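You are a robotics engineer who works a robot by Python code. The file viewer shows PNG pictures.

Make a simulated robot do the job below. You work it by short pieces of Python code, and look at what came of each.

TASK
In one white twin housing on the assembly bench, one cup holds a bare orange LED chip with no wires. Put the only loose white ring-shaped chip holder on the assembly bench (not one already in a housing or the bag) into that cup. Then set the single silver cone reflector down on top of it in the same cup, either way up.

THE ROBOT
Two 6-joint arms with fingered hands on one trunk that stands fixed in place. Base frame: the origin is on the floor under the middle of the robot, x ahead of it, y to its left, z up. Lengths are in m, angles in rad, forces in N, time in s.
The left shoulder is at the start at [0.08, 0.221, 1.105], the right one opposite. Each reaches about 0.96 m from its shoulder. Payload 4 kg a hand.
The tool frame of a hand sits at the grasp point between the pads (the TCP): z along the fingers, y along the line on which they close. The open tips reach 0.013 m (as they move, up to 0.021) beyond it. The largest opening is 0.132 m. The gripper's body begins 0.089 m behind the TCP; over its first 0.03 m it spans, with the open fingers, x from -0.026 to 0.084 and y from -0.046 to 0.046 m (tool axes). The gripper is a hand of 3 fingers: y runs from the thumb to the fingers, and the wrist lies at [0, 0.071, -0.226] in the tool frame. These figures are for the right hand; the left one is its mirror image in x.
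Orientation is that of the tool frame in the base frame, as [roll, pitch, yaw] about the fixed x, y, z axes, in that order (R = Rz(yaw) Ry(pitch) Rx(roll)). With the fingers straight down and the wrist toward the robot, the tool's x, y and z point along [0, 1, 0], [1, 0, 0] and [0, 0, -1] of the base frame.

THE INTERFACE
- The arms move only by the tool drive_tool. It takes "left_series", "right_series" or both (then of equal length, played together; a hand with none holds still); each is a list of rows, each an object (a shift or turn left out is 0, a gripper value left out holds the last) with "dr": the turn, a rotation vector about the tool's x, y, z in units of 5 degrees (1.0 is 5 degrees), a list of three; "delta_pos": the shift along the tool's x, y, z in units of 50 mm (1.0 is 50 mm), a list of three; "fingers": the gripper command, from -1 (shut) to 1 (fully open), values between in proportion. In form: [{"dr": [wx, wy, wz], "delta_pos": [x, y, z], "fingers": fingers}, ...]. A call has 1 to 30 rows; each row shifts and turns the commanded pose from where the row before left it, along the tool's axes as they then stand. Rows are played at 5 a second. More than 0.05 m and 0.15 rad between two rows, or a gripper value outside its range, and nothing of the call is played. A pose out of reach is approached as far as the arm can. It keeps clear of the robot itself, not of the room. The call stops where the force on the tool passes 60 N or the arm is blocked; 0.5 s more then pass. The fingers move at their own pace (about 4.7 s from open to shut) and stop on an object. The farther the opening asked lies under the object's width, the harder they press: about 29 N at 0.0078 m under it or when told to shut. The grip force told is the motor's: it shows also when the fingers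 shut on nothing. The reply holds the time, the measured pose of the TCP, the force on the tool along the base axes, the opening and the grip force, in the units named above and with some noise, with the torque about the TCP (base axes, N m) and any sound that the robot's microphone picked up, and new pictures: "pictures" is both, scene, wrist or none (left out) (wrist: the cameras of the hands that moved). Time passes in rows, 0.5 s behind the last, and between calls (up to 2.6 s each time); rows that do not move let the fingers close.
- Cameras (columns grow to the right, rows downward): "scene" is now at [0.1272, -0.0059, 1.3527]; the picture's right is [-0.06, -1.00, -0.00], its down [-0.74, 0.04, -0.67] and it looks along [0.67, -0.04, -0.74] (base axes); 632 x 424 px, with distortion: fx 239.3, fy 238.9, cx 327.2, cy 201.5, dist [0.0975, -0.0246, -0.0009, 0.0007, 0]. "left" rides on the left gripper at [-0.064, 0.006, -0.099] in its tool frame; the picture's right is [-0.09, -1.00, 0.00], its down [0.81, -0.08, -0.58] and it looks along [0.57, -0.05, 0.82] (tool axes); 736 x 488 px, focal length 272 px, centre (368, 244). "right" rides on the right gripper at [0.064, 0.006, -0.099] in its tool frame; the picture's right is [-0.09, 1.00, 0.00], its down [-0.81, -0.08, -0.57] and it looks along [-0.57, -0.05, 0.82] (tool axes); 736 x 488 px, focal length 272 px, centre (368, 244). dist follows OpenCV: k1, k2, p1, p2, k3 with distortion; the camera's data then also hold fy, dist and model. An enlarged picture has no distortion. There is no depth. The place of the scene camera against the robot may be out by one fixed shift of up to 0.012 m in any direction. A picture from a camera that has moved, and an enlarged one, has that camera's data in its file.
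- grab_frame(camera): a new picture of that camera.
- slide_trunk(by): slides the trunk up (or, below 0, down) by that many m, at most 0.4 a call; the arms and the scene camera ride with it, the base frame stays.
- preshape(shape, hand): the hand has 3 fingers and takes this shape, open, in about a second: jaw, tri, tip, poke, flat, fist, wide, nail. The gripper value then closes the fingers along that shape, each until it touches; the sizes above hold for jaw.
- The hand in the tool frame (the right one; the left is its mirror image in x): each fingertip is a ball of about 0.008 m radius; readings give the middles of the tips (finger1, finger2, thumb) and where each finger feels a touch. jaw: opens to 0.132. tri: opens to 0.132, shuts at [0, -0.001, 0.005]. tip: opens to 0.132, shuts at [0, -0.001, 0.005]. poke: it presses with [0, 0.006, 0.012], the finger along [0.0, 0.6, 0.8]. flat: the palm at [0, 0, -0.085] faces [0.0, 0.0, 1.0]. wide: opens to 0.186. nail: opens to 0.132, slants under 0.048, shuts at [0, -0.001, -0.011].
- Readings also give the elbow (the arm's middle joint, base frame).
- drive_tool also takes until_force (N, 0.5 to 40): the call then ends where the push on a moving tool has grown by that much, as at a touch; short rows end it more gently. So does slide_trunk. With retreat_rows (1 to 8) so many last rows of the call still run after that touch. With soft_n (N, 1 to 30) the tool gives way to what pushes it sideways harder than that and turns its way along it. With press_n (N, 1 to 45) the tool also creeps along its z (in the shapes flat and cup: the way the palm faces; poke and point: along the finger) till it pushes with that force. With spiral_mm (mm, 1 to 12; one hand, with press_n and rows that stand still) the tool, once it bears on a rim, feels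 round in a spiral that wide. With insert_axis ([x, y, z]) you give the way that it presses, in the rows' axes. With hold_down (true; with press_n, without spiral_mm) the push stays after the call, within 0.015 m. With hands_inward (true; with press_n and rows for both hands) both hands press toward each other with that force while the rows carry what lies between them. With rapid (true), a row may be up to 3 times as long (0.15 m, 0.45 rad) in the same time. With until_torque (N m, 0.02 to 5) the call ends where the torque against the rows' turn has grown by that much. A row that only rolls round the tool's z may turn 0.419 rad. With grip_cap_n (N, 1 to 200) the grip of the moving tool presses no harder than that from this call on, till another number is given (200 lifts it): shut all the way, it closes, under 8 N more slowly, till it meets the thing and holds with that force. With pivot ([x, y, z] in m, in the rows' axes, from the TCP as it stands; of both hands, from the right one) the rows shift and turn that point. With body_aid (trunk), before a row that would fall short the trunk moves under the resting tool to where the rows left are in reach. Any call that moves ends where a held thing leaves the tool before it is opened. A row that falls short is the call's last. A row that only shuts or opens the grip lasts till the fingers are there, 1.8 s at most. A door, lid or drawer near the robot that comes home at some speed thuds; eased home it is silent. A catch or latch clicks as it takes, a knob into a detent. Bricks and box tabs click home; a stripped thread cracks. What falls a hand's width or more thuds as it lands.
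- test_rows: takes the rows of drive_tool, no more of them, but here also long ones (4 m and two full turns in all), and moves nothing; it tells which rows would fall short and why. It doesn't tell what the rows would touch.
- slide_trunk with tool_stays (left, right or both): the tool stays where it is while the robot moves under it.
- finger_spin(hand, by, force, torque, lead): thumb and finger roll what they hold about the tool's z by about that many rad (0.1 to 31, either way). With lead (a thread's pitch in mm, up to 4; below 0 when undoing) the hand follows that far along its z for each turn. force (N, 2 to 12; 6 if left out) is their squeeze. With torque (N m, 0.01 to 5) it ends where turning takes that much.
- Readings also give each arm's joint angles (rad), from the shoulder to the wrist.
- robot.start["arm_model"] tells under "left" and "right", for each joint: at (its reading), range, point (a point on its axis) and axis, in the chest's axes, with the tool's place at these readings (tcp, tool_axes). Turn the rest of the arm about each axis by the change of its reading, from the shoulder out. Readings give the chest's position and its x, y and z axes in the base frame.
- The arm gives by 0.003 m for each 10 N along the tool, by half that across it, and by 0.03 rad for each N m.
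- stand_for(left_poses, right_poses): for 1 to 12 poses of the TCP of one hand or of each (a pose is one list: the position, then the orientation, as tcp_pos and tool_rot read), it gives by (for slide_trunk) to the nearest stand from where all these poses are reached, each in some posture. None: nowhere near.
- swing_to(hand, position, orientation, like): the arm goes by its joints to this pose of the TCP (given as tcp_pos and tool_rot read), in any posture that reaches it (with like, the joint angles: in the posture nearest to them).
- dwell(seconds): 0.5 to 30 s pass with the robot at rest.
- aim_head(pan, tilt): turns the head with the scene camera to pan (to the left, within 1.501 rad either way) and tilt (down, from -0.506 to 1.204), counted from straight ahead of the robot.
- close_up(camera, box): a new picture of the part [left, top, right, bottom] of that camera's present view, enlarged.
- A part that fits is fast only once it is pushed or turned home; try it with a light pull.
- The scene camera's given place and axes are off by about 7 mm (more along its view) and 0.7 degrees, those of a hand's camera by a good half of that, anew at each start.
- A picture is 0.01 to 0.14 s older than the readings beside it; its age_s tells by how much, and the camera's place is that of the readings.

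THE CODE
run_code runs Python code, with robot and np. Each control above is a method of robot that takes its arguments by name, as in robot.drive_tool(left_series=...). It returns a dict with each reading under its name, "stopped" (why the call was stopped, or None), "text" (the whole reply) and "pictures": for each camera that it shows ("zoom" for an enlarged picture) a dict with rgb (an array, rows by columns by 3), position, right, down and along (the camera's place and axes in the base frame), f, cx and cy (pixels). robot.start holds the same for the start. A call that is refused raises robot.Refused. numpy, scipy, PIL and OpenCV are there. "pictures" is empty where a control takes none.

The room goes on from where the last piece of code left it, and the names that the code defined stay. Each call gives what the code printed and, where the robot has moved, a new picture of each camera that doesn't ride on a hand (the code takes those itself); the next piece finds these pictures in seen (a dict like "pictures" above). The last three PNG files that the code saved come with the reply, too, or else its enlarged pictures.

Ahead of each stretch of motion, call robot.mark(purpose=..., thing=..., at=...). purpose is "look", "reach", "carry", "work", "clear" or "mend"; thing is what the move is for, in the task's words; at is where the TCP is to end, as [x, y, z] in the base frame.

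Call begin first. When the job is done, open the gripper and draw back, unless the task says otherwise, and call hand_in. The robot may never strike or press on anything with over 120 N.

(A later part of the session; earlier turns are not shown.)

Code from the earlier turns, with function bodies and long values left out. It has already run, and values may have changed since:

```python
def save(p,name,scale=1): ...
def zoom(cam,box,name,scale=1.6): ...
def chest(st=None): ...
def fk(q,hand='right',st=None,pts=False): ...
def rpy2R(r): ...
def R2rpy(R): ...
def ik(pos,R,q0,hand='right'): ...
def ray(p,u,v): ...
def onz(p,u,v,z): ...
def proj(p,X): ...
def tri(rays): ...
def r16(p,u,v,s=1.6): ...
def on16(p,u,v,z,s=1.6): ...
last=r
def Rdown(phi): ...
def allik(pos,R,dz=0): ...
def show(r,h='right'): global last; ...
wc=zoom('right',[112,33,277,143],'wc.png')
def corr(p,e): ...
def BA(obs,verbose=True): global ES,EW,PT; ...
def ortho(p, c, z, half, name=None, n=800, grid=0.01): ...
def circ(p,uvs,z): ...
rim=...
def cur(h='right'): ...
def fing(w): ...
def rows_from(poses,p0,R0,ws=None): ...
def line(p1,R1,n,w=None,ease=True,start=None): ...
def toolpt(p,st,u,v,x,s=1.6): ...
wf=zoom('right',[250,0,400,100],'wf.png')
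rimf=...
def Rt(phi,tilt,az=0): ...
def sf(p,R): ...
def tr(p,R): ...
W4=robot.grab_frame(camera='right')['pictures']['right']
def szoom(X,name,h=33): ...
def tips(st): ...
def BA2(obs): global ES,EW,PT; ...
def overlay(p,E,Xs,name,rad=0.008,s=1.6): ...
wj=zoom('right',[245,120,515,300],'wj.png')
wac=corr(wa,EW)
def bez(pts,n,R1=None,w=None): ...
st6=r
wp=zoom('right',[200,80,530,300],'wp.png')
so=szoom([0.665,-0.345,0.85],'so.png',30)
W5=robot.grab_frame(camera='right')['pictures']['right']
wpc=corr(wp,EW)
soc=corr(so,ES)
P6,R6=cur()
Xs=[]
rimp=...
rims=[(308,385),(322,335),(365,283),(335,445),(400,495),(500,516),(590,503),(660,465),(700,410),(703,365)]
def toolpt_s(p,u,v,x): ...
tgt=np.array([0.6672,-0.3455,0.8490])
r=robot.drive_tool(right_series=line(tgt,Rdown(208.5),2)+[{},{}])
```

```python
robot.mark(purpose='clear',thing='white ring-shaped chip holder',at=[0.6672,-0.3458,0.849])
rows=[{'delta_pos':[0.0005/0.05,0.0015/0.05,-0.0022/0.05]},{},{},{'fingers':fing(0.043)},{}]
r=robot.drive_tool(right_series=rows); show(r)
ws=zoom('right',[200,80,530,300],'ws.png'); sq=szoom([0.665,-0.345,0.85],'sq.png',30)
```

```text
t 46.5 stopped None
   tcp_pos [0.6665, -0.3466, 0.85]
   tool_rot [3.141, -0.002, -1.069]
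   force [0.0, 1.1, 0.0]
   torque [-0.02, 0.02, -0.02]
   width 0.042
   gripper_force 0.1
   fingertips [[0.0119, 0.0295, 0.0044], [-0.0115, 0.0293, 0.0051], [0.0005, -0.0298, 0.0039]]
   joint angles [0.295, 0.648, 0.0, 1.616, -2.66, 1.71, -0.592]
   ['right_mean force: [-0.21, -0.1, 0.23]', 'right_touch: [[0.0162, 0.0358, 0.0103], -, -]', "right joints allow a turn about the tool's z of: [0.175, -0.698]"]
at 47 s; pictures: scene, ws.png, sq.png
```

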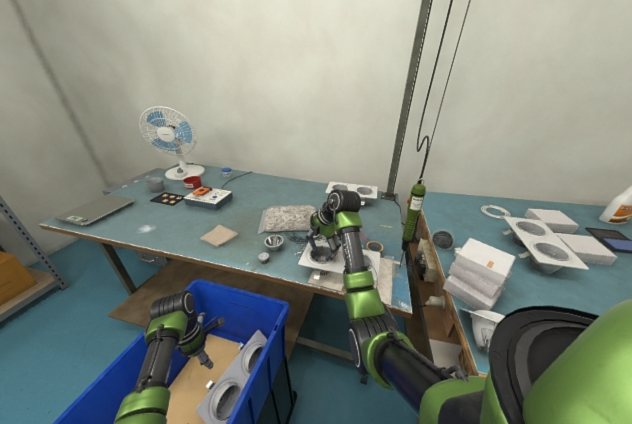

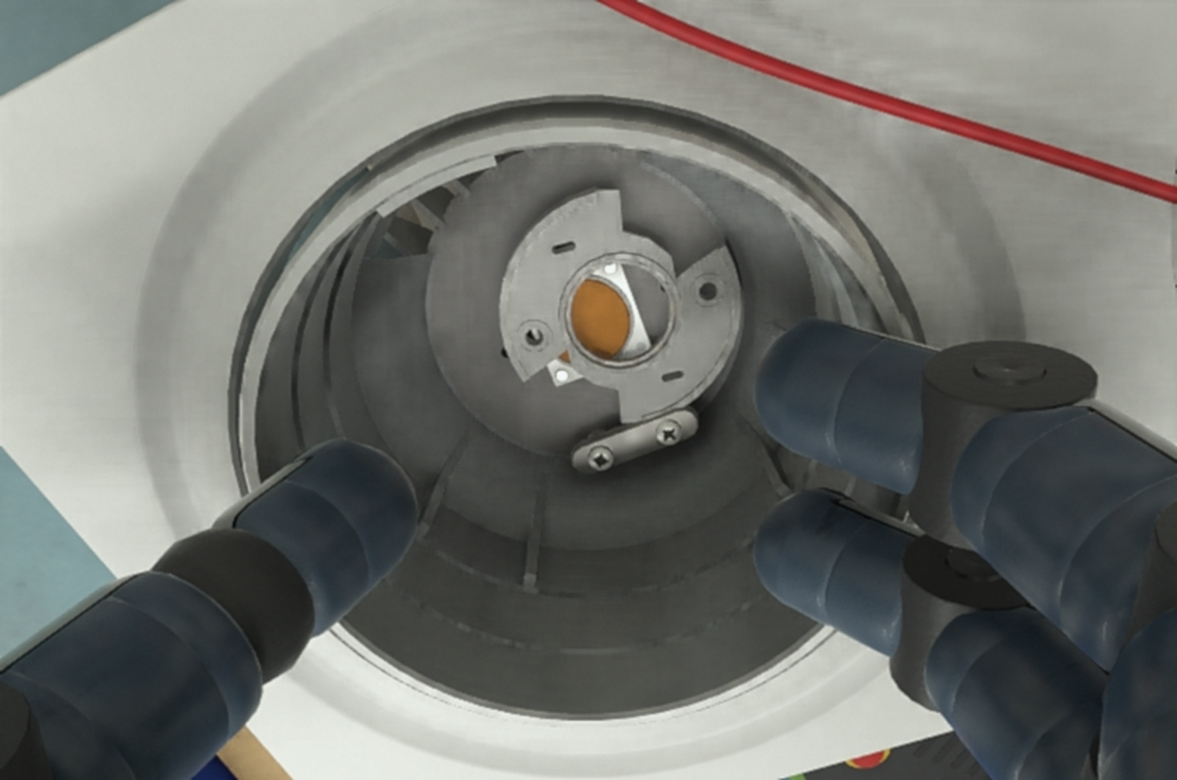

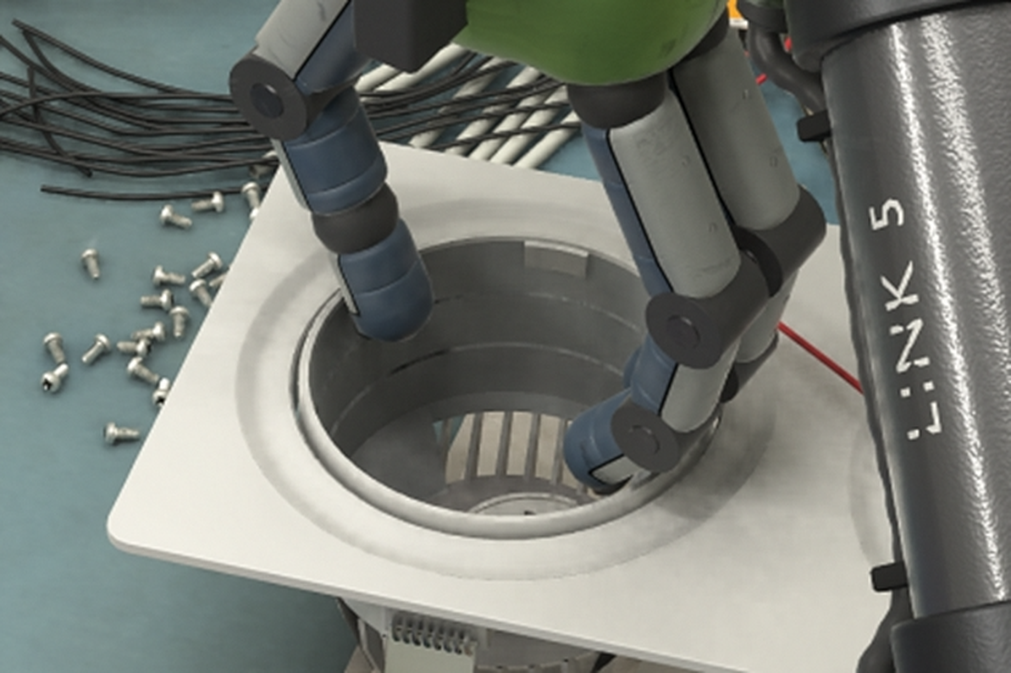

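```python
wt=zoom('right',[306,124,429,206+10],'wt.png')
wsc=corr(ws,EW)
pts=[(598,190),(545,212),(510,260),(500,320),(524,381),(725,248),(741,300),(730,360),(690,403)]
for z in (0.785,0.787): print(z,circ(wsc,pts,z),circ(wsc,[(571,310),(620,261),(668,310),(620,360)],z))
print('chip',on16(wsc,585,320,0.784))
ortho(corr(wt,EW),[0.667,-0.345],0.786,0.04,'o1.png')
wcc=corr(wc,EW);wfc=corr(wf,EW);W4c=corr(W4,EW)
rim4=[(270,10),(283,60),(320,122),(370,168),(440,201),(500,200),(550,170),(585,120),(605,65),(608,10)]
rimj=[(5,121),(143,165),(278,176),(403,153),(523,97),(625,8)]
for z in (0.797,0.80,0.803): print(z,circ(wcc,rim,z)[0],circ(wfc,rimf,z)[0],circ(W4c,rim4,z)[0],circ(corr(wj,EW),rimj,z)[0])
sr=szoom([0.85,-0.22,0.785],'sr.png',22)
```

```text
0.785 (array([ 0.6616, -0.3496,  0.0213]), np.float64(0.0003187116094824846)) (array([ 0.662 , -0.3501,  0.0087]), np.float64(0.00019551803807343025))
0.787 (array([ 0.662 , -0.3502,  0.0211]), np.float64(0.00031486038328007795)) (array([ 0.6623, -0.3507,  0.0086]), np.float64(0.00019315544943630455))
chip [ 0.6668 -0.346   0.784 ]
0.797 [ 0.8614 -0.2312  0.0371] [ 0.8607 -0.2319  0.0371] [ 0.8617 -0.2325  0.038 ] [ 0.8618 -0.2328  0.0394]
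0.8 [ 0.8601 -0.2323  0.0368] [ 0.8604 -0.2319  0.0367] [ 0.861  -0.2326  0.0371] [ 0.861  -0.2328  0.0381]
0.803 [ 0.8588 -0.2333  0.0364] [ 0.86   -0.2319  0.0364] [ 0.8602 -0.2326  0.0362] [ 0.8602 -0.2328  0.0368]
at 47 s; pictures: wt.png, o1.png, sr.png
```

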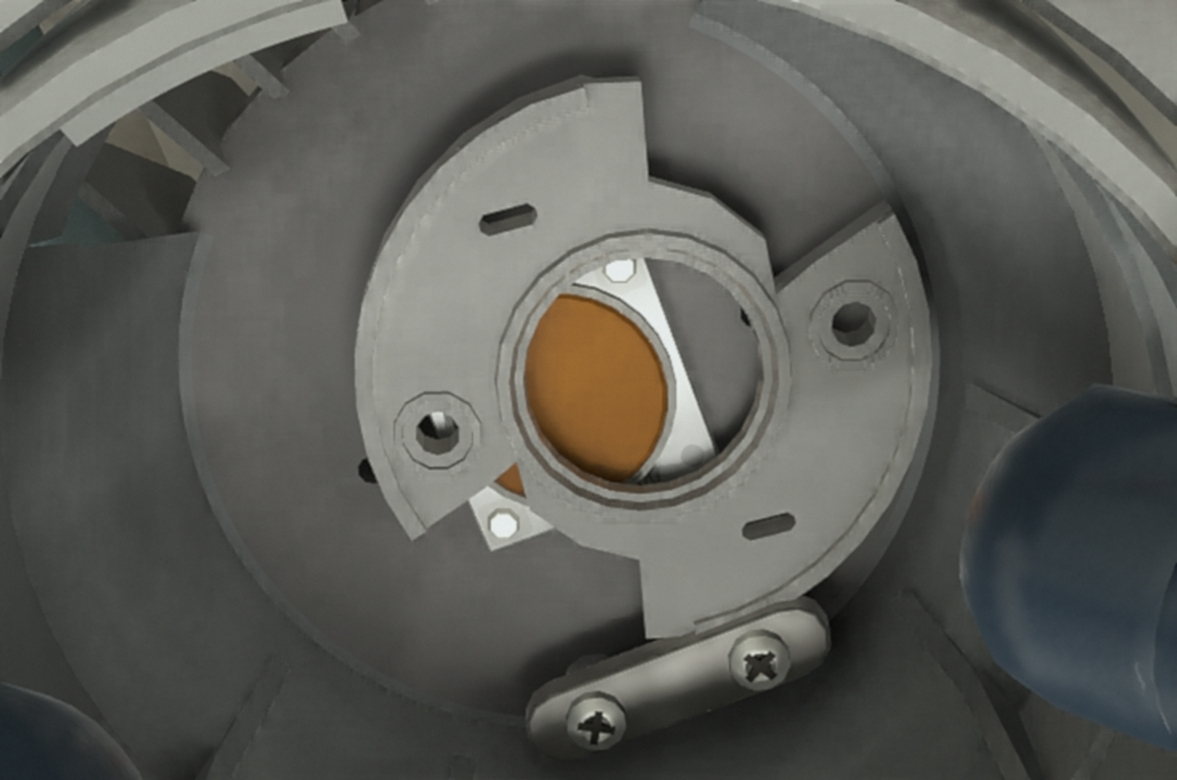

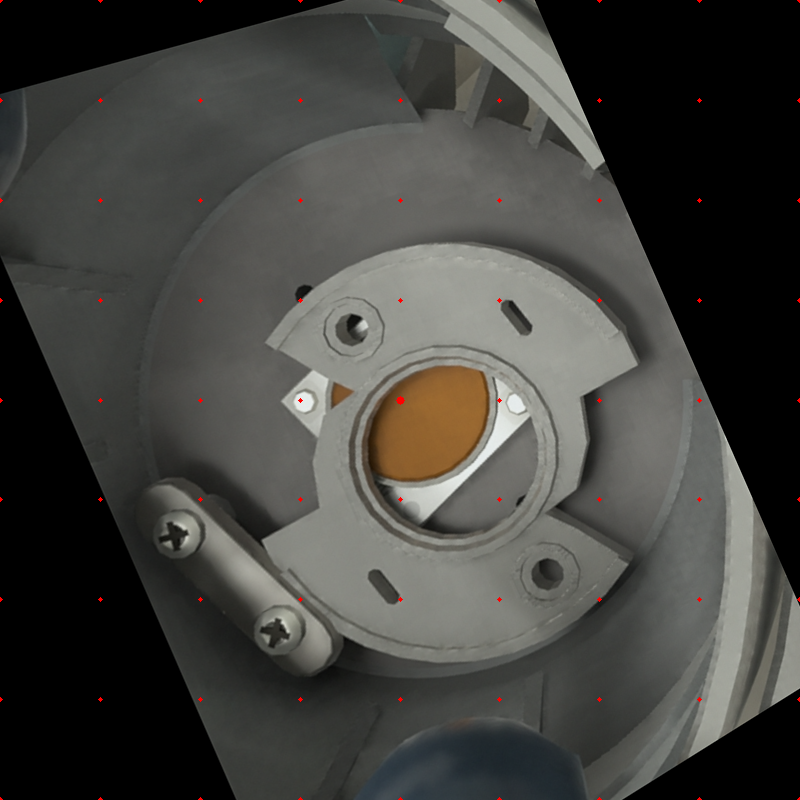

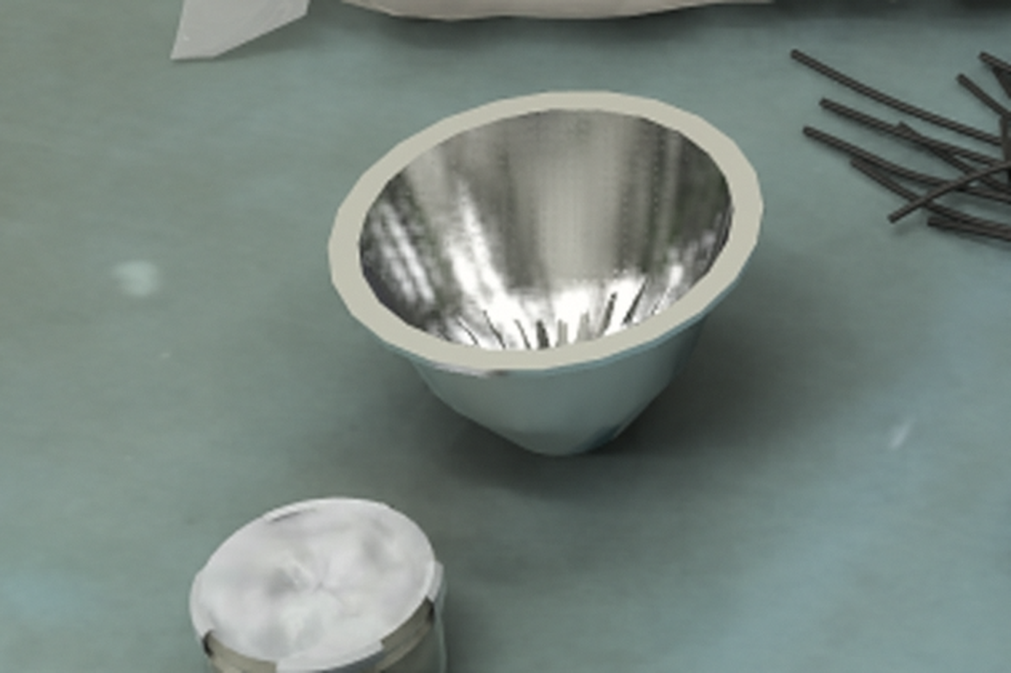

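```python
reflc=np.array([0.8603,-0.2326,0.8015])
p0,R0=cur()
for phi,t in ((198,0),(200,1),(200,1.5),(201,2),(202,3)):
    R=Rt(phi,t); g=reflc-R@[0,0.0005,0.0044]
    rows,poses=bez([[p0[0],p0[1],0.93],[0.80,-0.265,0.91],g+[-0.004,0,0.025]],16,R)
    rows2=line(g,R,3,start=poses[-1])
    print(phi,t,robot.test_rows(right_series=rows+rows2)['text'].split('\nright fingertips')[0],[q.round(2).tolist() for q in allik(g,R) if q[5]>0],[q.round(2).tolist() for q in allik(poses[-1][0],R) if q[5]>0])
    q=last['right_joint angles']; out=[]
    for p,Rr in poses: q,e=ik(p,Rr,q); out.append((round(q[4],2),round(q[5],2),round(e,4)))
    print(np.array(out).T)
```

```text
198 0 right hand would fall short: row 18 (row 18: joint 4 at its end (1 is at the shoulder); short by 0.005 m and 0.0 rad; the last pose is in reach with the trunk moved by -0.05 m; with body_aid the robot looks for a place from which the rows are in reach) [] [[0.05, 1.24, 0.0, 0.38, -2.86, 0.97, -0.44]]
[[-2.67   -2.67   -2.68   -2.69   -2.71   -2.73   -2.75   -2.78   -2.8    -2.82   -2.84   -2.86   -2.86   -2.86   -2.86   -2.86  ]
 [ 1.72    1.73    1.73    1.73    1.72    1.7     1.66    1.61    1.55    1.47    1.4     1.31    1.23    1.14    1.06    0.97  ]
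 [ 0.      0.      0.      0.      0.      0.      0.      0.      0.      0.      0.      0.      0.0011  0.0021  0.002   0.0006]]
200 1 right hand would fall short: row 19 (row 19: the arm is stretched; short by 0.005 m and 0.0 rad; the last pose is in reach with the trunk moved by -0.05 m; with body_aid the robot looks for a place from which the rows are in reach) [] [[0.05, 1.2, 0.0, 0.47, -2.84, 1.01, -0.47]]
[[-2.66 -2.67 -2.68 -2.69 -2.7  -2.72 -2.74 -2.77 -2.79 -2.81 -2.82 -2.84 -2.84 -2.85 -2.85 -2.84]
 [ 1.72  1.73  1.73  1.73  1.72  1.7   1.66  1.61  1.55  1.47  1.4   1.32  1.23  1.15  1.08  1.01]
 [ 0.    0.    0.    0.    0.    0.    0.    0.    0.    0.    0.    0.    0.    0.    0.    0.  ]]
200 1.5 every row is in reach [[0.05, 1.28, 0.0, 0.21, -2.8, 0.84, -0.54]] [[0.05, 1.18, 0.0, 0.51, -2.84, 1.02, -0.47]]
[[-2.66 -2.67 -2.68 -2.69 -2.7  -2.72 -2.74 -2.77 -2.79 -2.81 -2.82 -2.84 -2.84 -2.85 -2.85 -2.84]
 [ 1.72  1.73  1.73  1.73  1.72  1.69  1.66  1.61  1.54  1.47  1.39  1.31  1.23  1.15  1.08  1.02]
 [ 0.    0.    0.    0.    0.    0.    0.    0.    0.    0.    0.    0.    0.    0.    0.    0.  ]]
201 2 every row is in reach [[0.05, 1.23, 0.0, 0.31, -2.8, 0.89, -0.55]] [[0.05, 1.16, 0.0, 0.53, -2.83, 1.03, -0.49]]
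[[-2.66 -2.67 -2.67 -2.68 -2.7  -2.72 -2.74 -2.76 -2.78 -2.8  -2.81 -2.83 -2.83 -2.84 -2.83 -2.83]
 [ 1.72  1.73  1.73  1.73  1.72  1.69  1.66  1.61  1.54  1.47  1.39  1.31  1.23  1.16  1.09  1.03]
 [ 0.    0.    0.    0.    0.    0.    0.    0.    0.    0.    0.    0.    0.    0.    0.    0.  ]]
202 3 every row is in reach [[0.05, 1.18, 0.0, 0.43, -2.79, 0.93, -0.56]] [[0.05, 1.14, 0.0, 0.58, -2.82, 1.04, -0.51]]
[[-2.66 -2.67 -2.67 -2.68 -2.69 -2.71 -2.73 -2.75 -2.77 -2.79 -2.8  -2.81 -2.82 -2.82 -2.82 -2.82]
 [ 1.72  1.73  1.73  1.73  1.72  1.69  1.65  1.6   1.54  1.47  1.39  1.31  1.23  1.16  1.09  1.04]
 [ 0.    0.    0.    0.    0.    0.    0.    0.    0.    0.    0.    0.    0.    0.    0.    0.  ]]
at 47 s; pictures: scene
```

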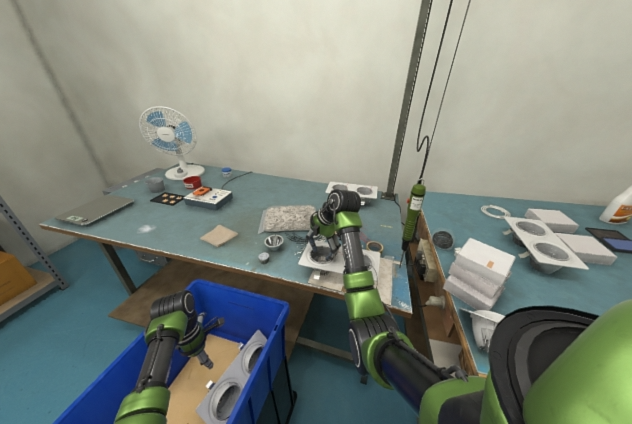

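```python
Rr=Rt(201,2); g=reflc-Rr@[0,0.0005,0.0044]
p0,R0=cur()
rows,poses=bez([[p0[0],p0[1],0.93],[0.80,-0.265,0.91],g+[-0.002,0,0.024]],17,Rr)
for i,row in enumerate(rows):
    if i>=2: row['fingers']=fing(0.088)
robot.mark(purpose='reach',thing='silver cone reflector',at=g.tolist())
r=robot.drive_tool(right_series=rows); show(r); st8=r; print(poses[-1][0],r['chest position'])
wu=zoom('right',[200,80,530,300],'wu.png'); ss=szoom(reflc,'ss.png',26)
```

```text
t 51.2 stopped None
   tcp_pos [0.8562, -0.2338, 0.8291]
   tool_rot [-3.115, -0.013, -1.209]
   force [-0.2, -0.9, 0.4]
   torque [0.03, 0.02, -0.02]
   width 0.0883
   gripper_force 0.0
   fingertips [[0.012, 0.0527, 0.0052], [-0.0124, 0.0516, 0.005], [0.0, -0.0535, 0.0046]]
   joint angles [0.052, 1.143, 0.0, 0.574, -2.838, 1.047, -0.48]
   ["right joints allow a turn about the tool's z of: [0.0, -0.175]"]
[ 0.8586 -0.2324  0.8299] [0.0048, -0.0002, 1.1643]
at 51 s; pictures: scene, wu.png, ss.png
```

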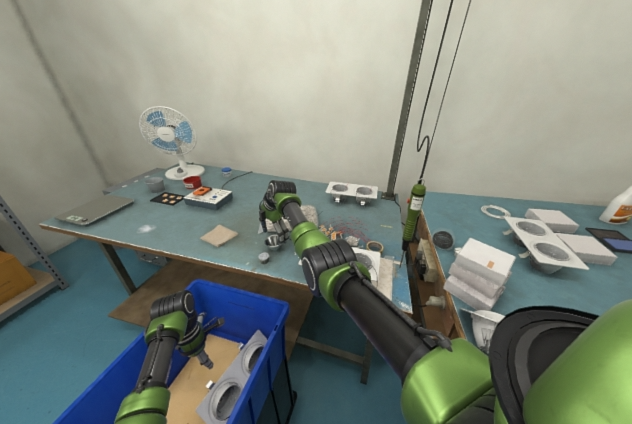

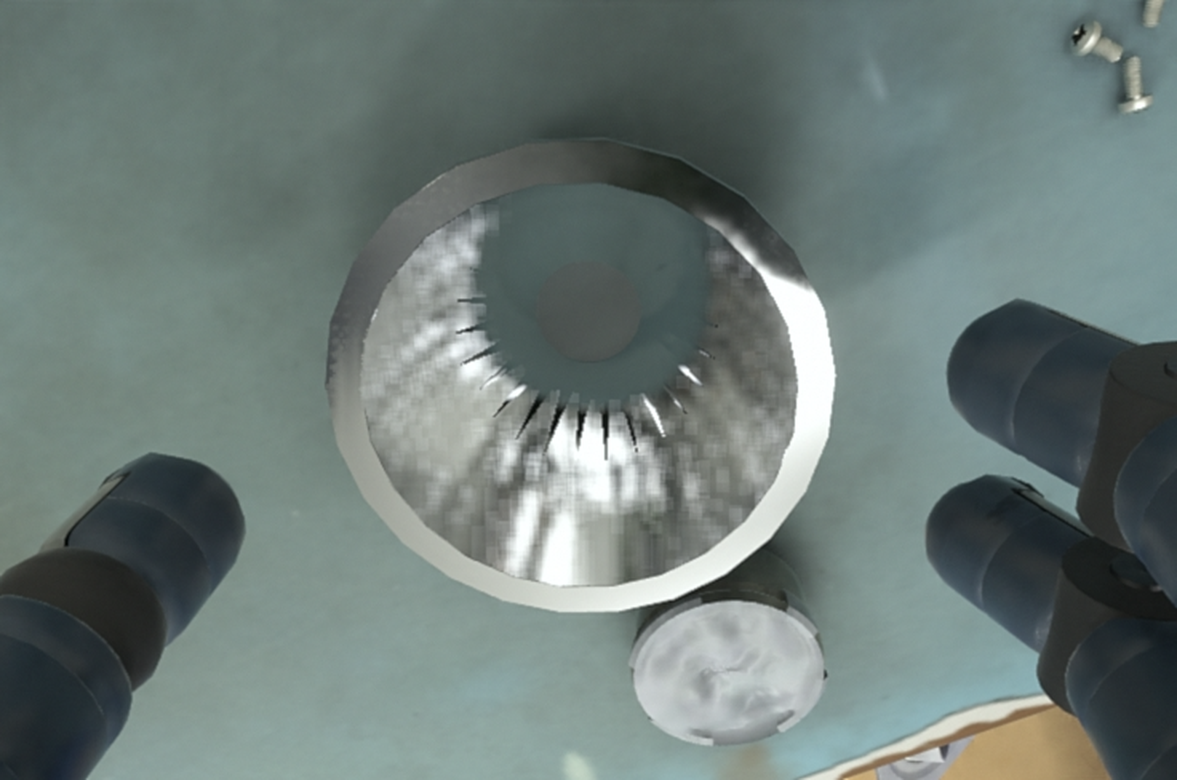

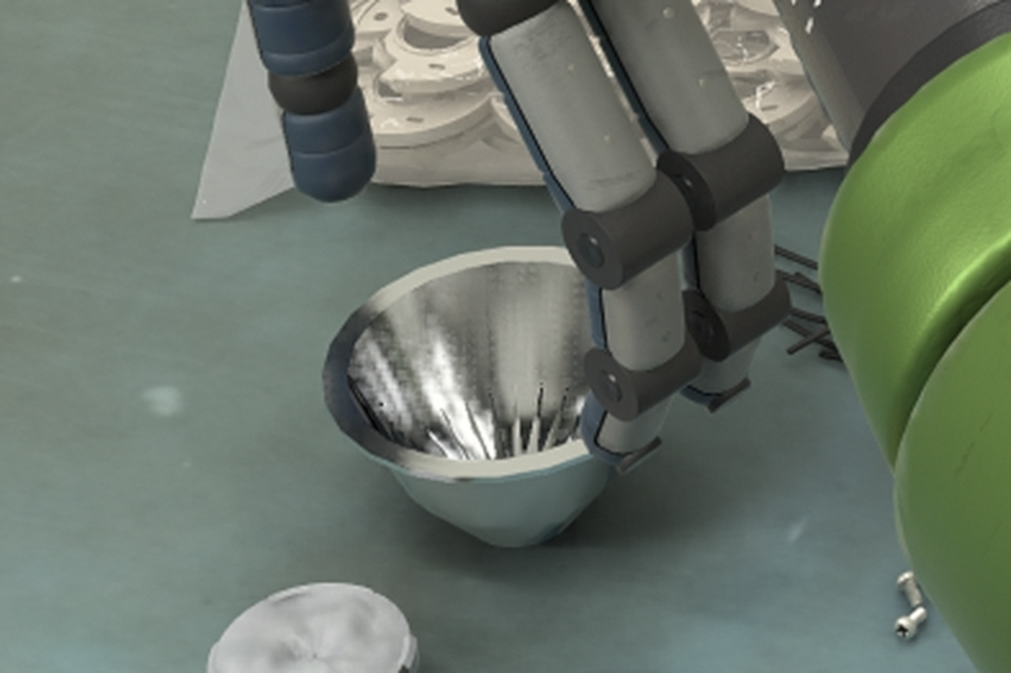

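```python
inu=[(362,352),(383,295),(420,243),(472,207),(535,186),(600,183),(665,201),(720,232),(764,283),(791,340),(797,405),(783,465),(750,518),(700,558),(645,579),(580,586),(515,576),(455,548),(405,503),(372,440)]
ins=[(347,375),(358,335),(400,297),(460,271),(520,261),(575,266),(360,410),(400,444),(470,461),(535,453),(580,439)]
inr=[(359,255),(372,210),(420,160),(490,123),(580,107),(650,117),(710,152),(733,210),(715,260),(660,310),(570,345),(490,351),(420,333),(375,297)]
for z in (0.799,0.801,0.803,0.805): print(z,circ(corr(wu,EW),inu,z)[0],circ(corr(ss,ES),ins,z)[0],circ(corr(sr,ES),inr,z)[0])
overlay(ss,ES,tips(st8),'ov2.png')
```

```text
0.799 [ 0.8597 -0.2316  0.0316] [ 0.8617 -0.2322  0.0314] [ 0.8616 -0.2322  0.0315]
0.801 [ 0.8599 -0.2325  0.0311] [ 0.8594 -0.2316  0.0313] [ 0.8592 -0.2316  0.0314]
0.803 [ 0.8601 -0.2334  0.0306] [ 0.8571 -0.231   0.0312] [ 0.8569 -0.2311  0.0313]
0.805 [ 0.8602 -0.2343  0.0301] [ 0.8547 -0.2305  0.0311] [ 0.8546 -0.2305  0.0312]
at 51 s; pictures: ov2.png
```

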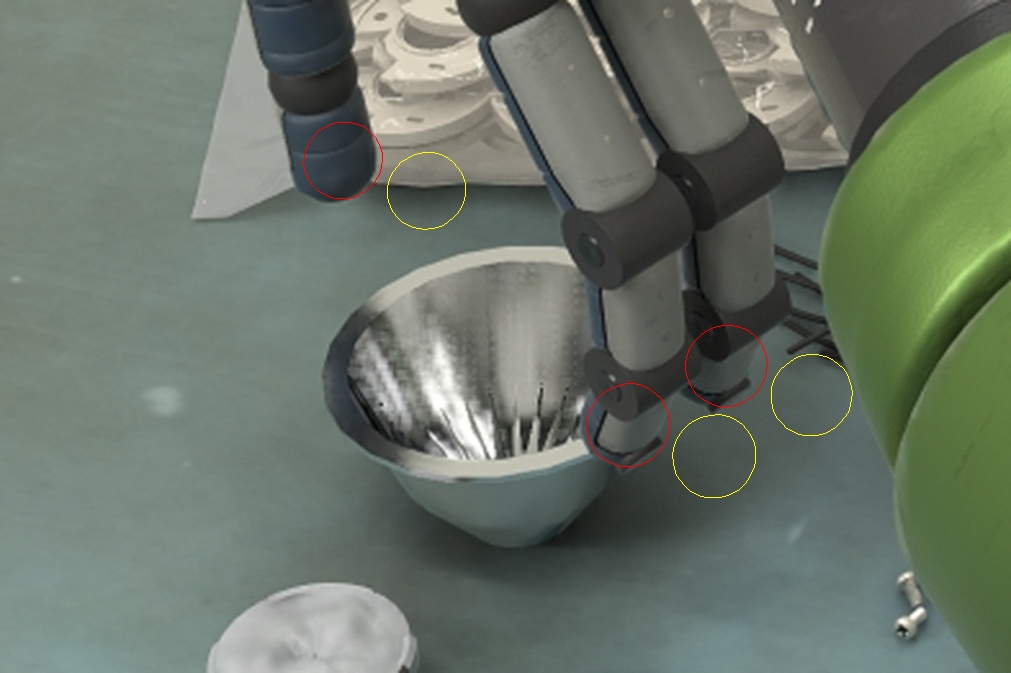

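```python
reflc=np.array([0.860,-0.2322,0.7998]); g=reflc-Rr@[0,0.0003,0.0046]
rows=line(g,Rr,6); print(robot.test_rows(right_series=rows)['text'])
robot.mark(purpose='reach',thing='silver cone reflector',at=g.tolist())
r=robot.drive_tool(right_series=rows); show(r); print(g,tips(r),r['chest position'])
wv=zoom('right',[200,80,530,300],'wv.png'); st_=szoom(reflc,'st.png',26)
```

```text
every row is in reach
right fingertips at the last pose, as now bent (base frame): [[0.819, -0.262, 0.798], [0.81, -0.239, 0.797], [0.913, -0.213, 0.802]]
t 53.8 stopped None
   tcp_pos [0.862, -0.2315, 0.8053]
   tool_rot [-3.103, -0.012, -1.209]
   force [0.6, -0.9, -0.4]
   torque [0.02, 0.01, 0.0]
   width 0.0883
   gripper_force 0.0
   fingertips [[0.012, 0.0527, 0.0052], [-0.0124, 0.0516, 0.005], [0.0, -0.0535, 0.0046]]
   joint angles [0.051, 1.171, 0.0, 0.443, -2.812, 0.941, -0.522]
   ["right joints allow a turn about the tool's z of: [0.0, 0.0]"]
[ 0.8601 -0.2321  0.8044] [[ 0.8172 -0.2614  0.7982]
 [ 0.8096 -0.2382  0.7982]
 [ 0.9122 -0.2125  0.8028]] [0.0048, -0.0001, 1.1643]
at 54 s; pictures: scene, wv.png, st.png
```

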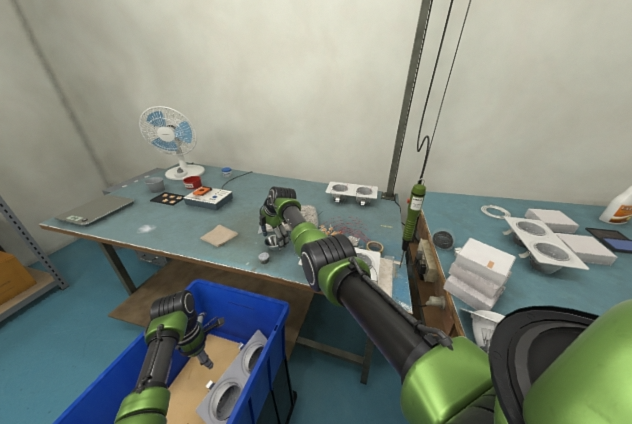

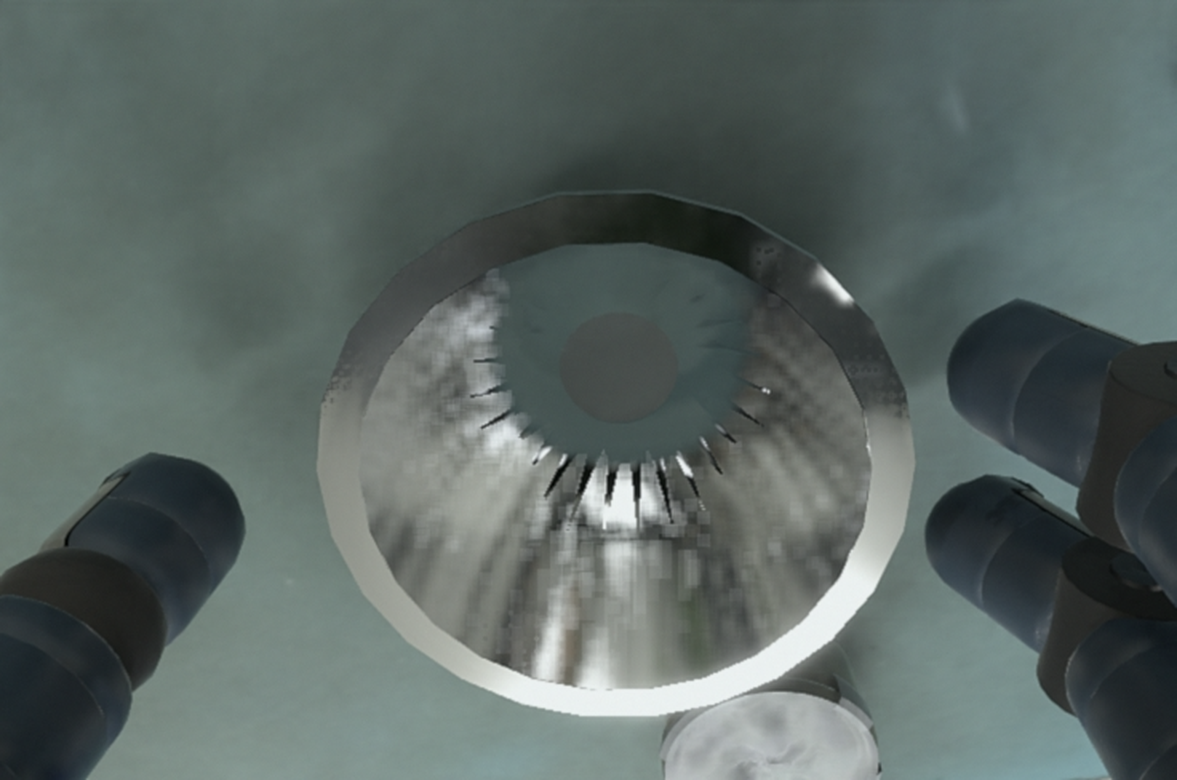

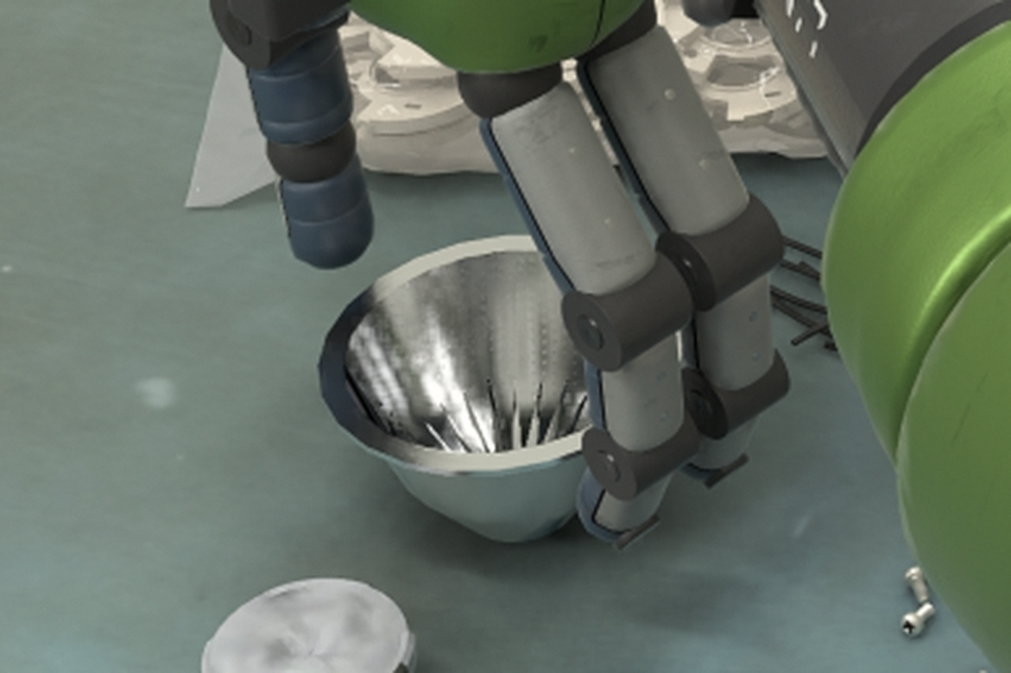

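```python
inv=[(360,460),(366,410),(392,352),(440,302),(500,265),(568,245),(645,243),(720,261),(790,299),(838,352),(865,412),(872,475),(859,535),(826,590),(775,637),(715,670),(645,688),(575,689),(505,668),(445,633),(398,582),(368,520)]
c=circ(corr(wv,EW),inv,0.8005)[0]; P,R=cur(); print(c,R.T@(np.r_[c[:2],0.8005]-P))
g2=np.r_[c[:2],0.7994]-Rr@[0,0.0,0.0047]
rows=line(g2,Rt(201,1.9),2)+[{'fingers':-1}]*4
robot.mark(purpose='reach',thing='silver cone reflector',at=g2.tolist())
r=robot.drive_tool(right_series=rows,grip_cap_n=4); show(r); print(g2,tips(r))
ww=zoom('right',[200,80,530,300],'ww.png'); su=szoom(reflc,'su.png',26)
```

```text
[ 0.8597 -0.2325  0.0314] [0.0001 0.0027 0.0047]
t 56.5 stopped None
   tcp_pos [0.8596, -0.2332, 0.803]
   tool_rot [-3.118, -0.007, -1.2]
   force [0.6, 0.1, 0.5]
   torque [-0.01, 0.03, -0.02]
   width 0.0649
   gripper_force 3.8
   fingertips [[0.0114, 0.0399, 0.0049], [-0.0122, 0.0401, 0.0049], [0.0004, -0.0424, 0.0039]]
   joint angles [0.054, 1.187, 0.0, 0.407, -2.805, 0.939, -0.536]
   ['right_mean force: [0.39, 0.1, -0.03]', 'right_touch: [[0.0102, 0.0342, 0.0022], [-0.01, 0.0353, 0.0012], [0.0014, -0.0359, 0.0008]]', "right joints allow a turn about the tool's z of: [0.0, 0.0]"]
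[ 0.8596 -0.2325  0.8041] [[ 0.8267 -0.2583  0.7972]
 [ 0.8179 -0.2364  0.7971]
 [ 0.8993 -0.2182  0.8001]]
at 57 s; pictures: scene, ww.png, su.png
```

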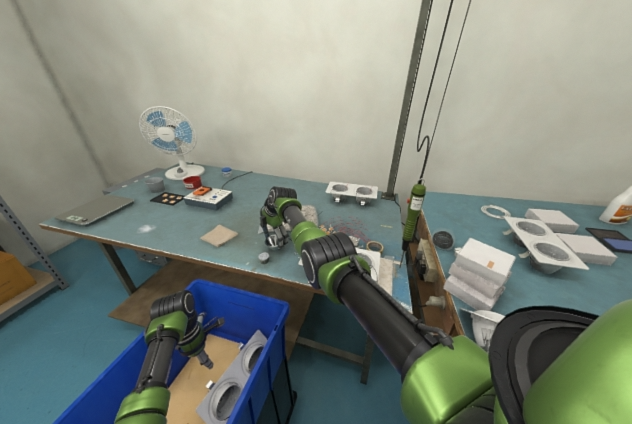

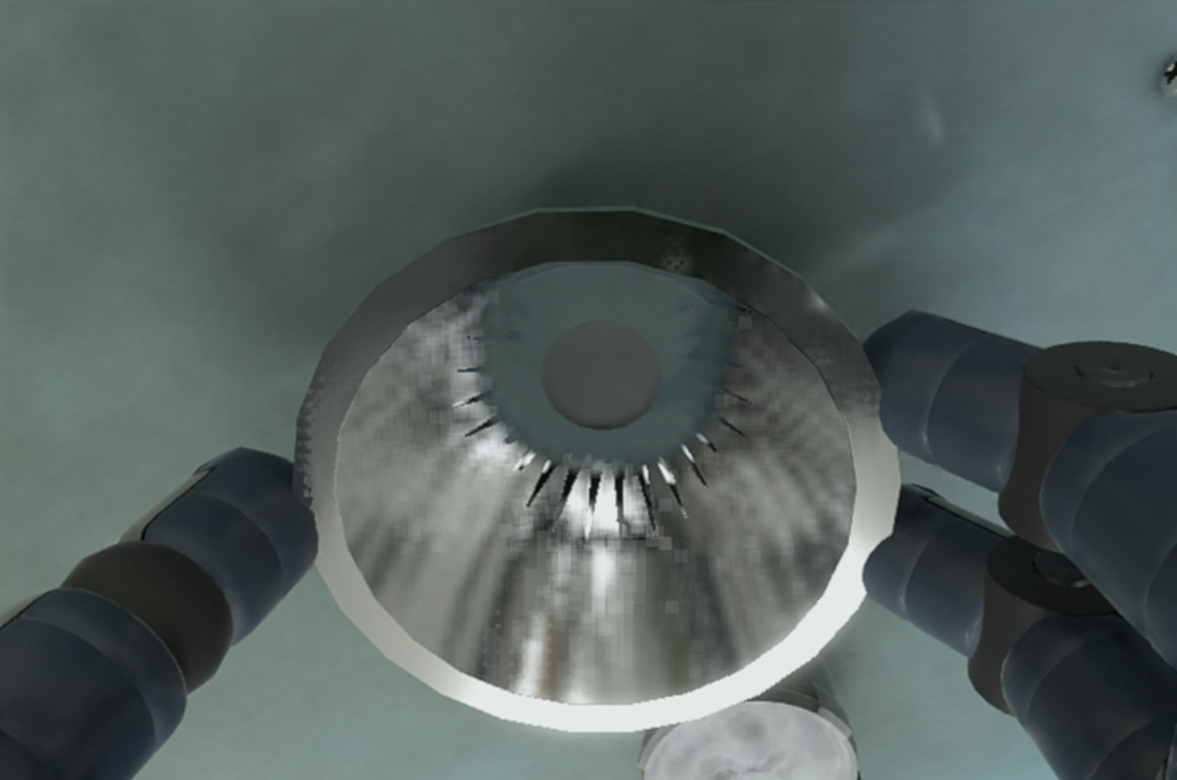

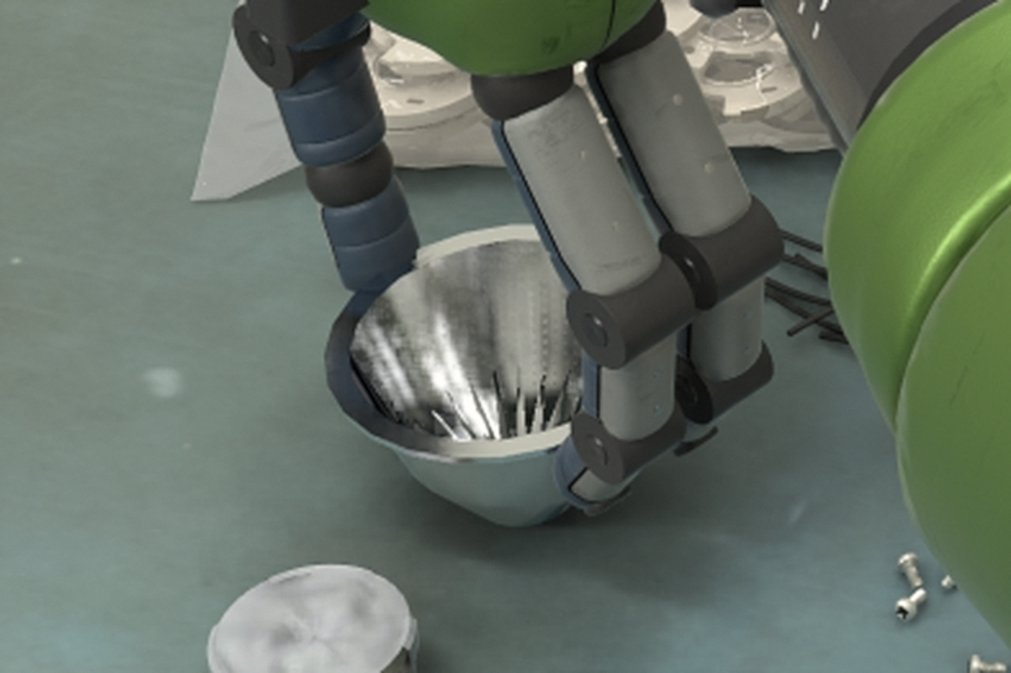

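```python
p0,R0=cur(); tgt=np.array([0.667,-0.3455,0.898])
rows,poses=bez([[p0[0]-0.012,p0[1],0.94],[0.72,-0.32,0.94],tgt],20,Rdown(208))
q=last['right_joint angles']
for p,R in poses:
    q,e=ik(p,R,q); print(p,q[4:6],round(e,4))
t=robot.test_rows(right_series=rows)['text']; print(t)
if t.startswith('every'):
    robot.mark(purpose='carry',thing='silver cone reflector',at=[0.667,-0.3455,0.856])
    r=robot.drive_tool(right_series=rows); show(r); st9=r
    wx=zoom('right',[200,80,530,300],'wx.png'); sv=szoom([0.665,-0.345,0.87],'sv.png',34)
```

```text
[ 0.8585 -0.2334  0.8128] [-2.8012  0.94  ] 0.0
[ 0.8565 -0.234   0.825 ] [-2.8132  1.0072] 0.0
[ 0.8531 -0.2355  0.8389] [-2.821   1.0736] 0.0
[ 0.848  -0.2381  0.8535] [-2.8253  1.1412] 0.0
[ 0.841  -0.2419  0.8679] [-2.8263  1.21  ] 0.0
[ 0.832  -0.2471  0.8815] [-2.824   1.2789] 0.0
[ 0.821  -0.2537  0.8936] [-2.8184  1.3471] 0.0
[ 0.8082 -0.2615  0.9038] [-2.8098  1.4131] 0.0
[ 0.7939 -0.2703  0.9118] [-2.7985  1.4757] 0.0
[ 0.7787 -0.2798  0.9176] [-2.7849  1.5339] 0.0
[ 0.7629 -0.2896  0.9211] [-2.7695  1.5867] 0.0
[ 0.7471 -0.2993  0.9226] [-2.753   1.6333] 0.0
[ 0.7319 -0.3087  0.9221] [-2.7362  1.6733] 0.0
[ 0.7177 -0.3173  0.9201] [-2.7199  1.7065] 0.0
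[ 0.7048 -0.3249  0.917 ] [-2.7047  1.7331] 0.0
[ 0.6936 -0.3313  0.9131] [-2.6913  1.7536] 0.0
[ 0.6842 -0.3365  0.9089] [-2.6799  1.7686] 0.0
[ 0.6767 -0.3406  0.9047] [-2.6708  1.779 ] 0.0
[ 0.671  -0.3435  0.901 ] [-2.6639  1.7857] 0.0
[ 0.667  -0.3455  0.898 ] [-2.6591  1.7897] 0.0
every row is in reach
right fingertips at the last pose, as now bent (base frame): [[0.638, -0.375, 0.892], [0.626, -0.354, 0.892], [0.704, -0.326, 0.893]]
t 61.9 stopped None
   tcp_pos [0.6678, -0.3444, 0.8982]
   tool_rot [-3.14, -0.002, -1.083]
   force [-0.4, 0.0, 0.2]
   torque [0.01, 0.02, 0.0]
   width 0.0649
   gripper_force 4.1
   fingertips [[0.0114, 0.0399, 0.0049], [-0.0122, 0.0401, 0.0049], [0.0004, -0.0424, 0.0039]]
   joint angles [0.291, 0.721, 0.0, 1.644, -2.66, 1.792, -0.536]
   ['right_touch: [[0.0099, 0.0344, 0.0023], [-0.0096, 0.0339, 0.0018], [0.001, -0.0346, 0.0012]]', "right joints allow a turn about the tool's z of: [0.175, -0.524]"]
at 62 s; pictures: scene, wx.png, sv.png
```

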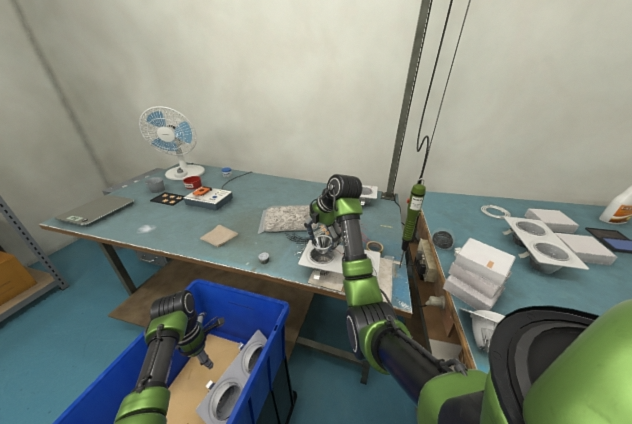

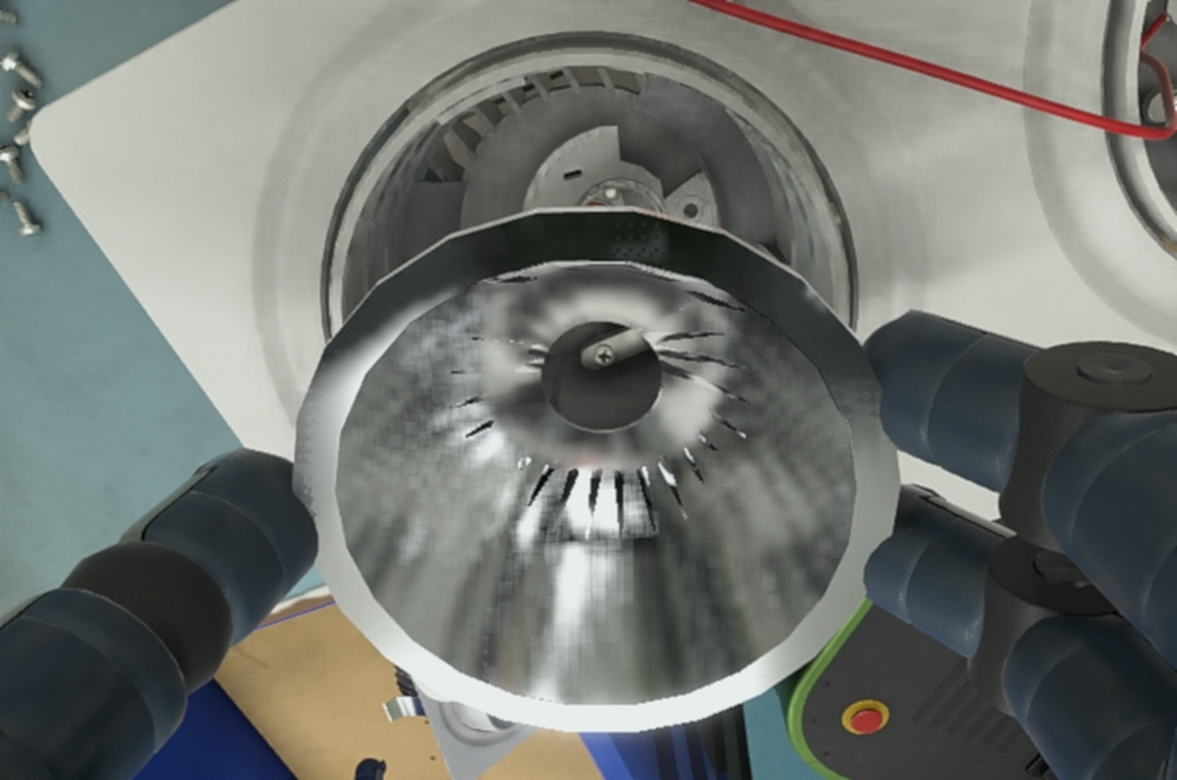

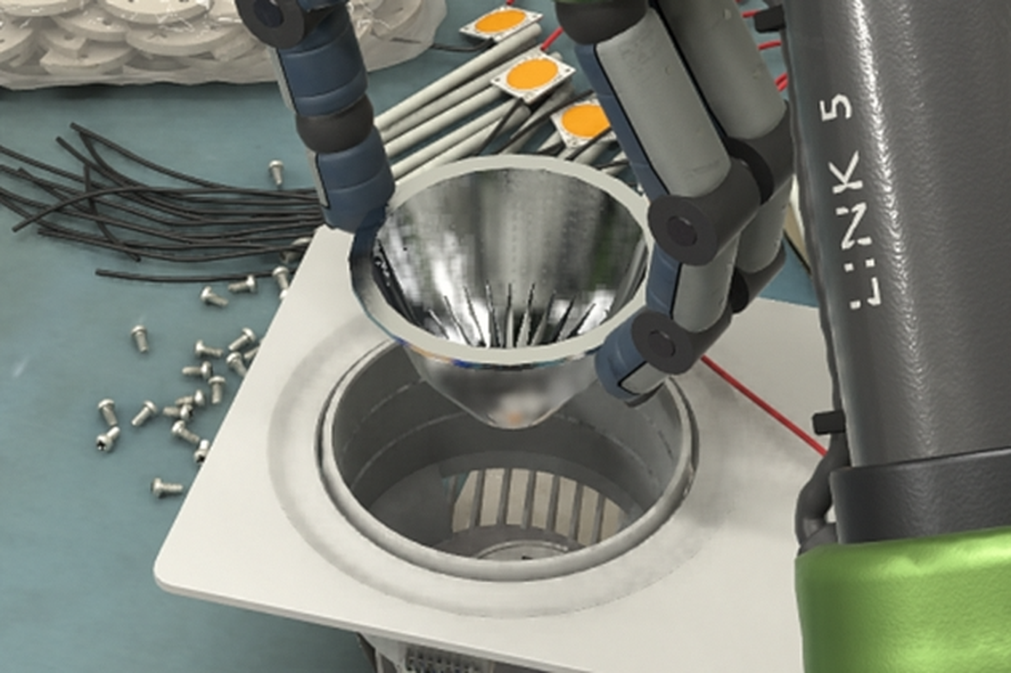

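```python
inx=[(336,490),(339,432),(363,377),(406,326),(470,285),(545,262),(625,262),(700,277),(770,312),(820,365),(851,425),(857,490),(846,550),(815,606),(765,652),(700,688),(632,705),(560,704),(490,685),(425,652),(378,602),(347,545)]
P,R=cur(); wxc=corr(wx,EW)
for dz in (0.0,0.001,0.002): c=circ(wxc,inx,P[2]-dz); print(dz,c,c[0][:2]-P[:2])
print('base',circ(wxc,[(542,375),(602,320),(662,375),(602,431)],P[2]-0.043)[0]-[P[0],P[1],0])
print('cup',circ(wxc,[(342,310),(350,240),(385,175),(437,128),(600,66),(690,83),(770,140),(820,210),(840,305)],0.840))
print('cup scene',circ(corr(sv,ES),[(332,445),(345,395),(385,352),(355,500),(420,545),(510,561),(600,542),(660,500),(683,440),(672,398)],0.840))
off=circ(wxc,inx,P[2]-0.001)[0][:2]-P[:2]
tgt=np.r_[np.array([0.6665,-0.3456])-off,0.8555]; print(tgt)
robot.mark(purpose='carry',thing='silver cone reflector',at=tgt.tolist())
r=robot.drive_tool(right_series=line(tgt,Rdown(208),8)+[{}],until_force=2.5); show(r)
wy=zoom('right',[200,80,530,300],'wy.png'); sw=szoom([0.665,-0.345,0.85],'sw.png',30)
```

```text
0.0 (array([ 0.6666, -0.346 ,  0.0307]), np.float64(0.00046241017071124366)) [-0.0012 -0.0016]
0.001 (array([ 0.6663, -0.3454,  0.031 ]), np.float64(0.00046711364451948456)) [-0.0015 -0.001 ]
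0.002 (array([ 0.6661, -0.3449,  0.0313]), np.float64(0.00047181711834920134)) [-0.0017 -0.0005]
base [-0.0025 -0.001   0.0093]
cup (array([ 0.6664, -0.3442,  0.0418]), np.float64(0.0009024287527182109))
cup scene (array([ 0.6678, -0.3456,  0.0411]), np.float64(0.0003707172600779518))
[ 0.668  -0.3446  0.8555]
t 64.7 stopped stopped in row 9 (right hand): the force on the tool changed by as much as was asked; the commanded pose now lies on the row's line, as far along as the tool got
   tcp_pos [0.668, -0.3468, 0.856]
   tool_rot [3.141, -0.002, -1.083]
   force [0.3, 0.3, 0.3]
   torque [-0.03, 0.03, -0.02]
   width 0.0649
   gripper_force 4.8
   fingertips [[0.0114, 0.0399, 0.0049], [-0.0122, 0.0401, 0.0049], [0.0004, -0.0424, 0.0039]]
   joint angles [0.293, 0.66, 0.0, 1.614, -2.667, 1.714, -0.579]
   ['right_touch: [[0.0102, 0.0333, 0.0026], [-0.0109, 0.0343, 0.0035], [0.0011, -0.0351, 0.0008]]', "right joints allow a turn about the tool's z of: [0.175, -0.698]", "stopped in row 9 (right hand): the force on the tool changed by as much as was asked; the commanded pose now lies on the row's line, as far along as the tool got"]
at 65 s; pictures: scene, wy.png, sw.png
```

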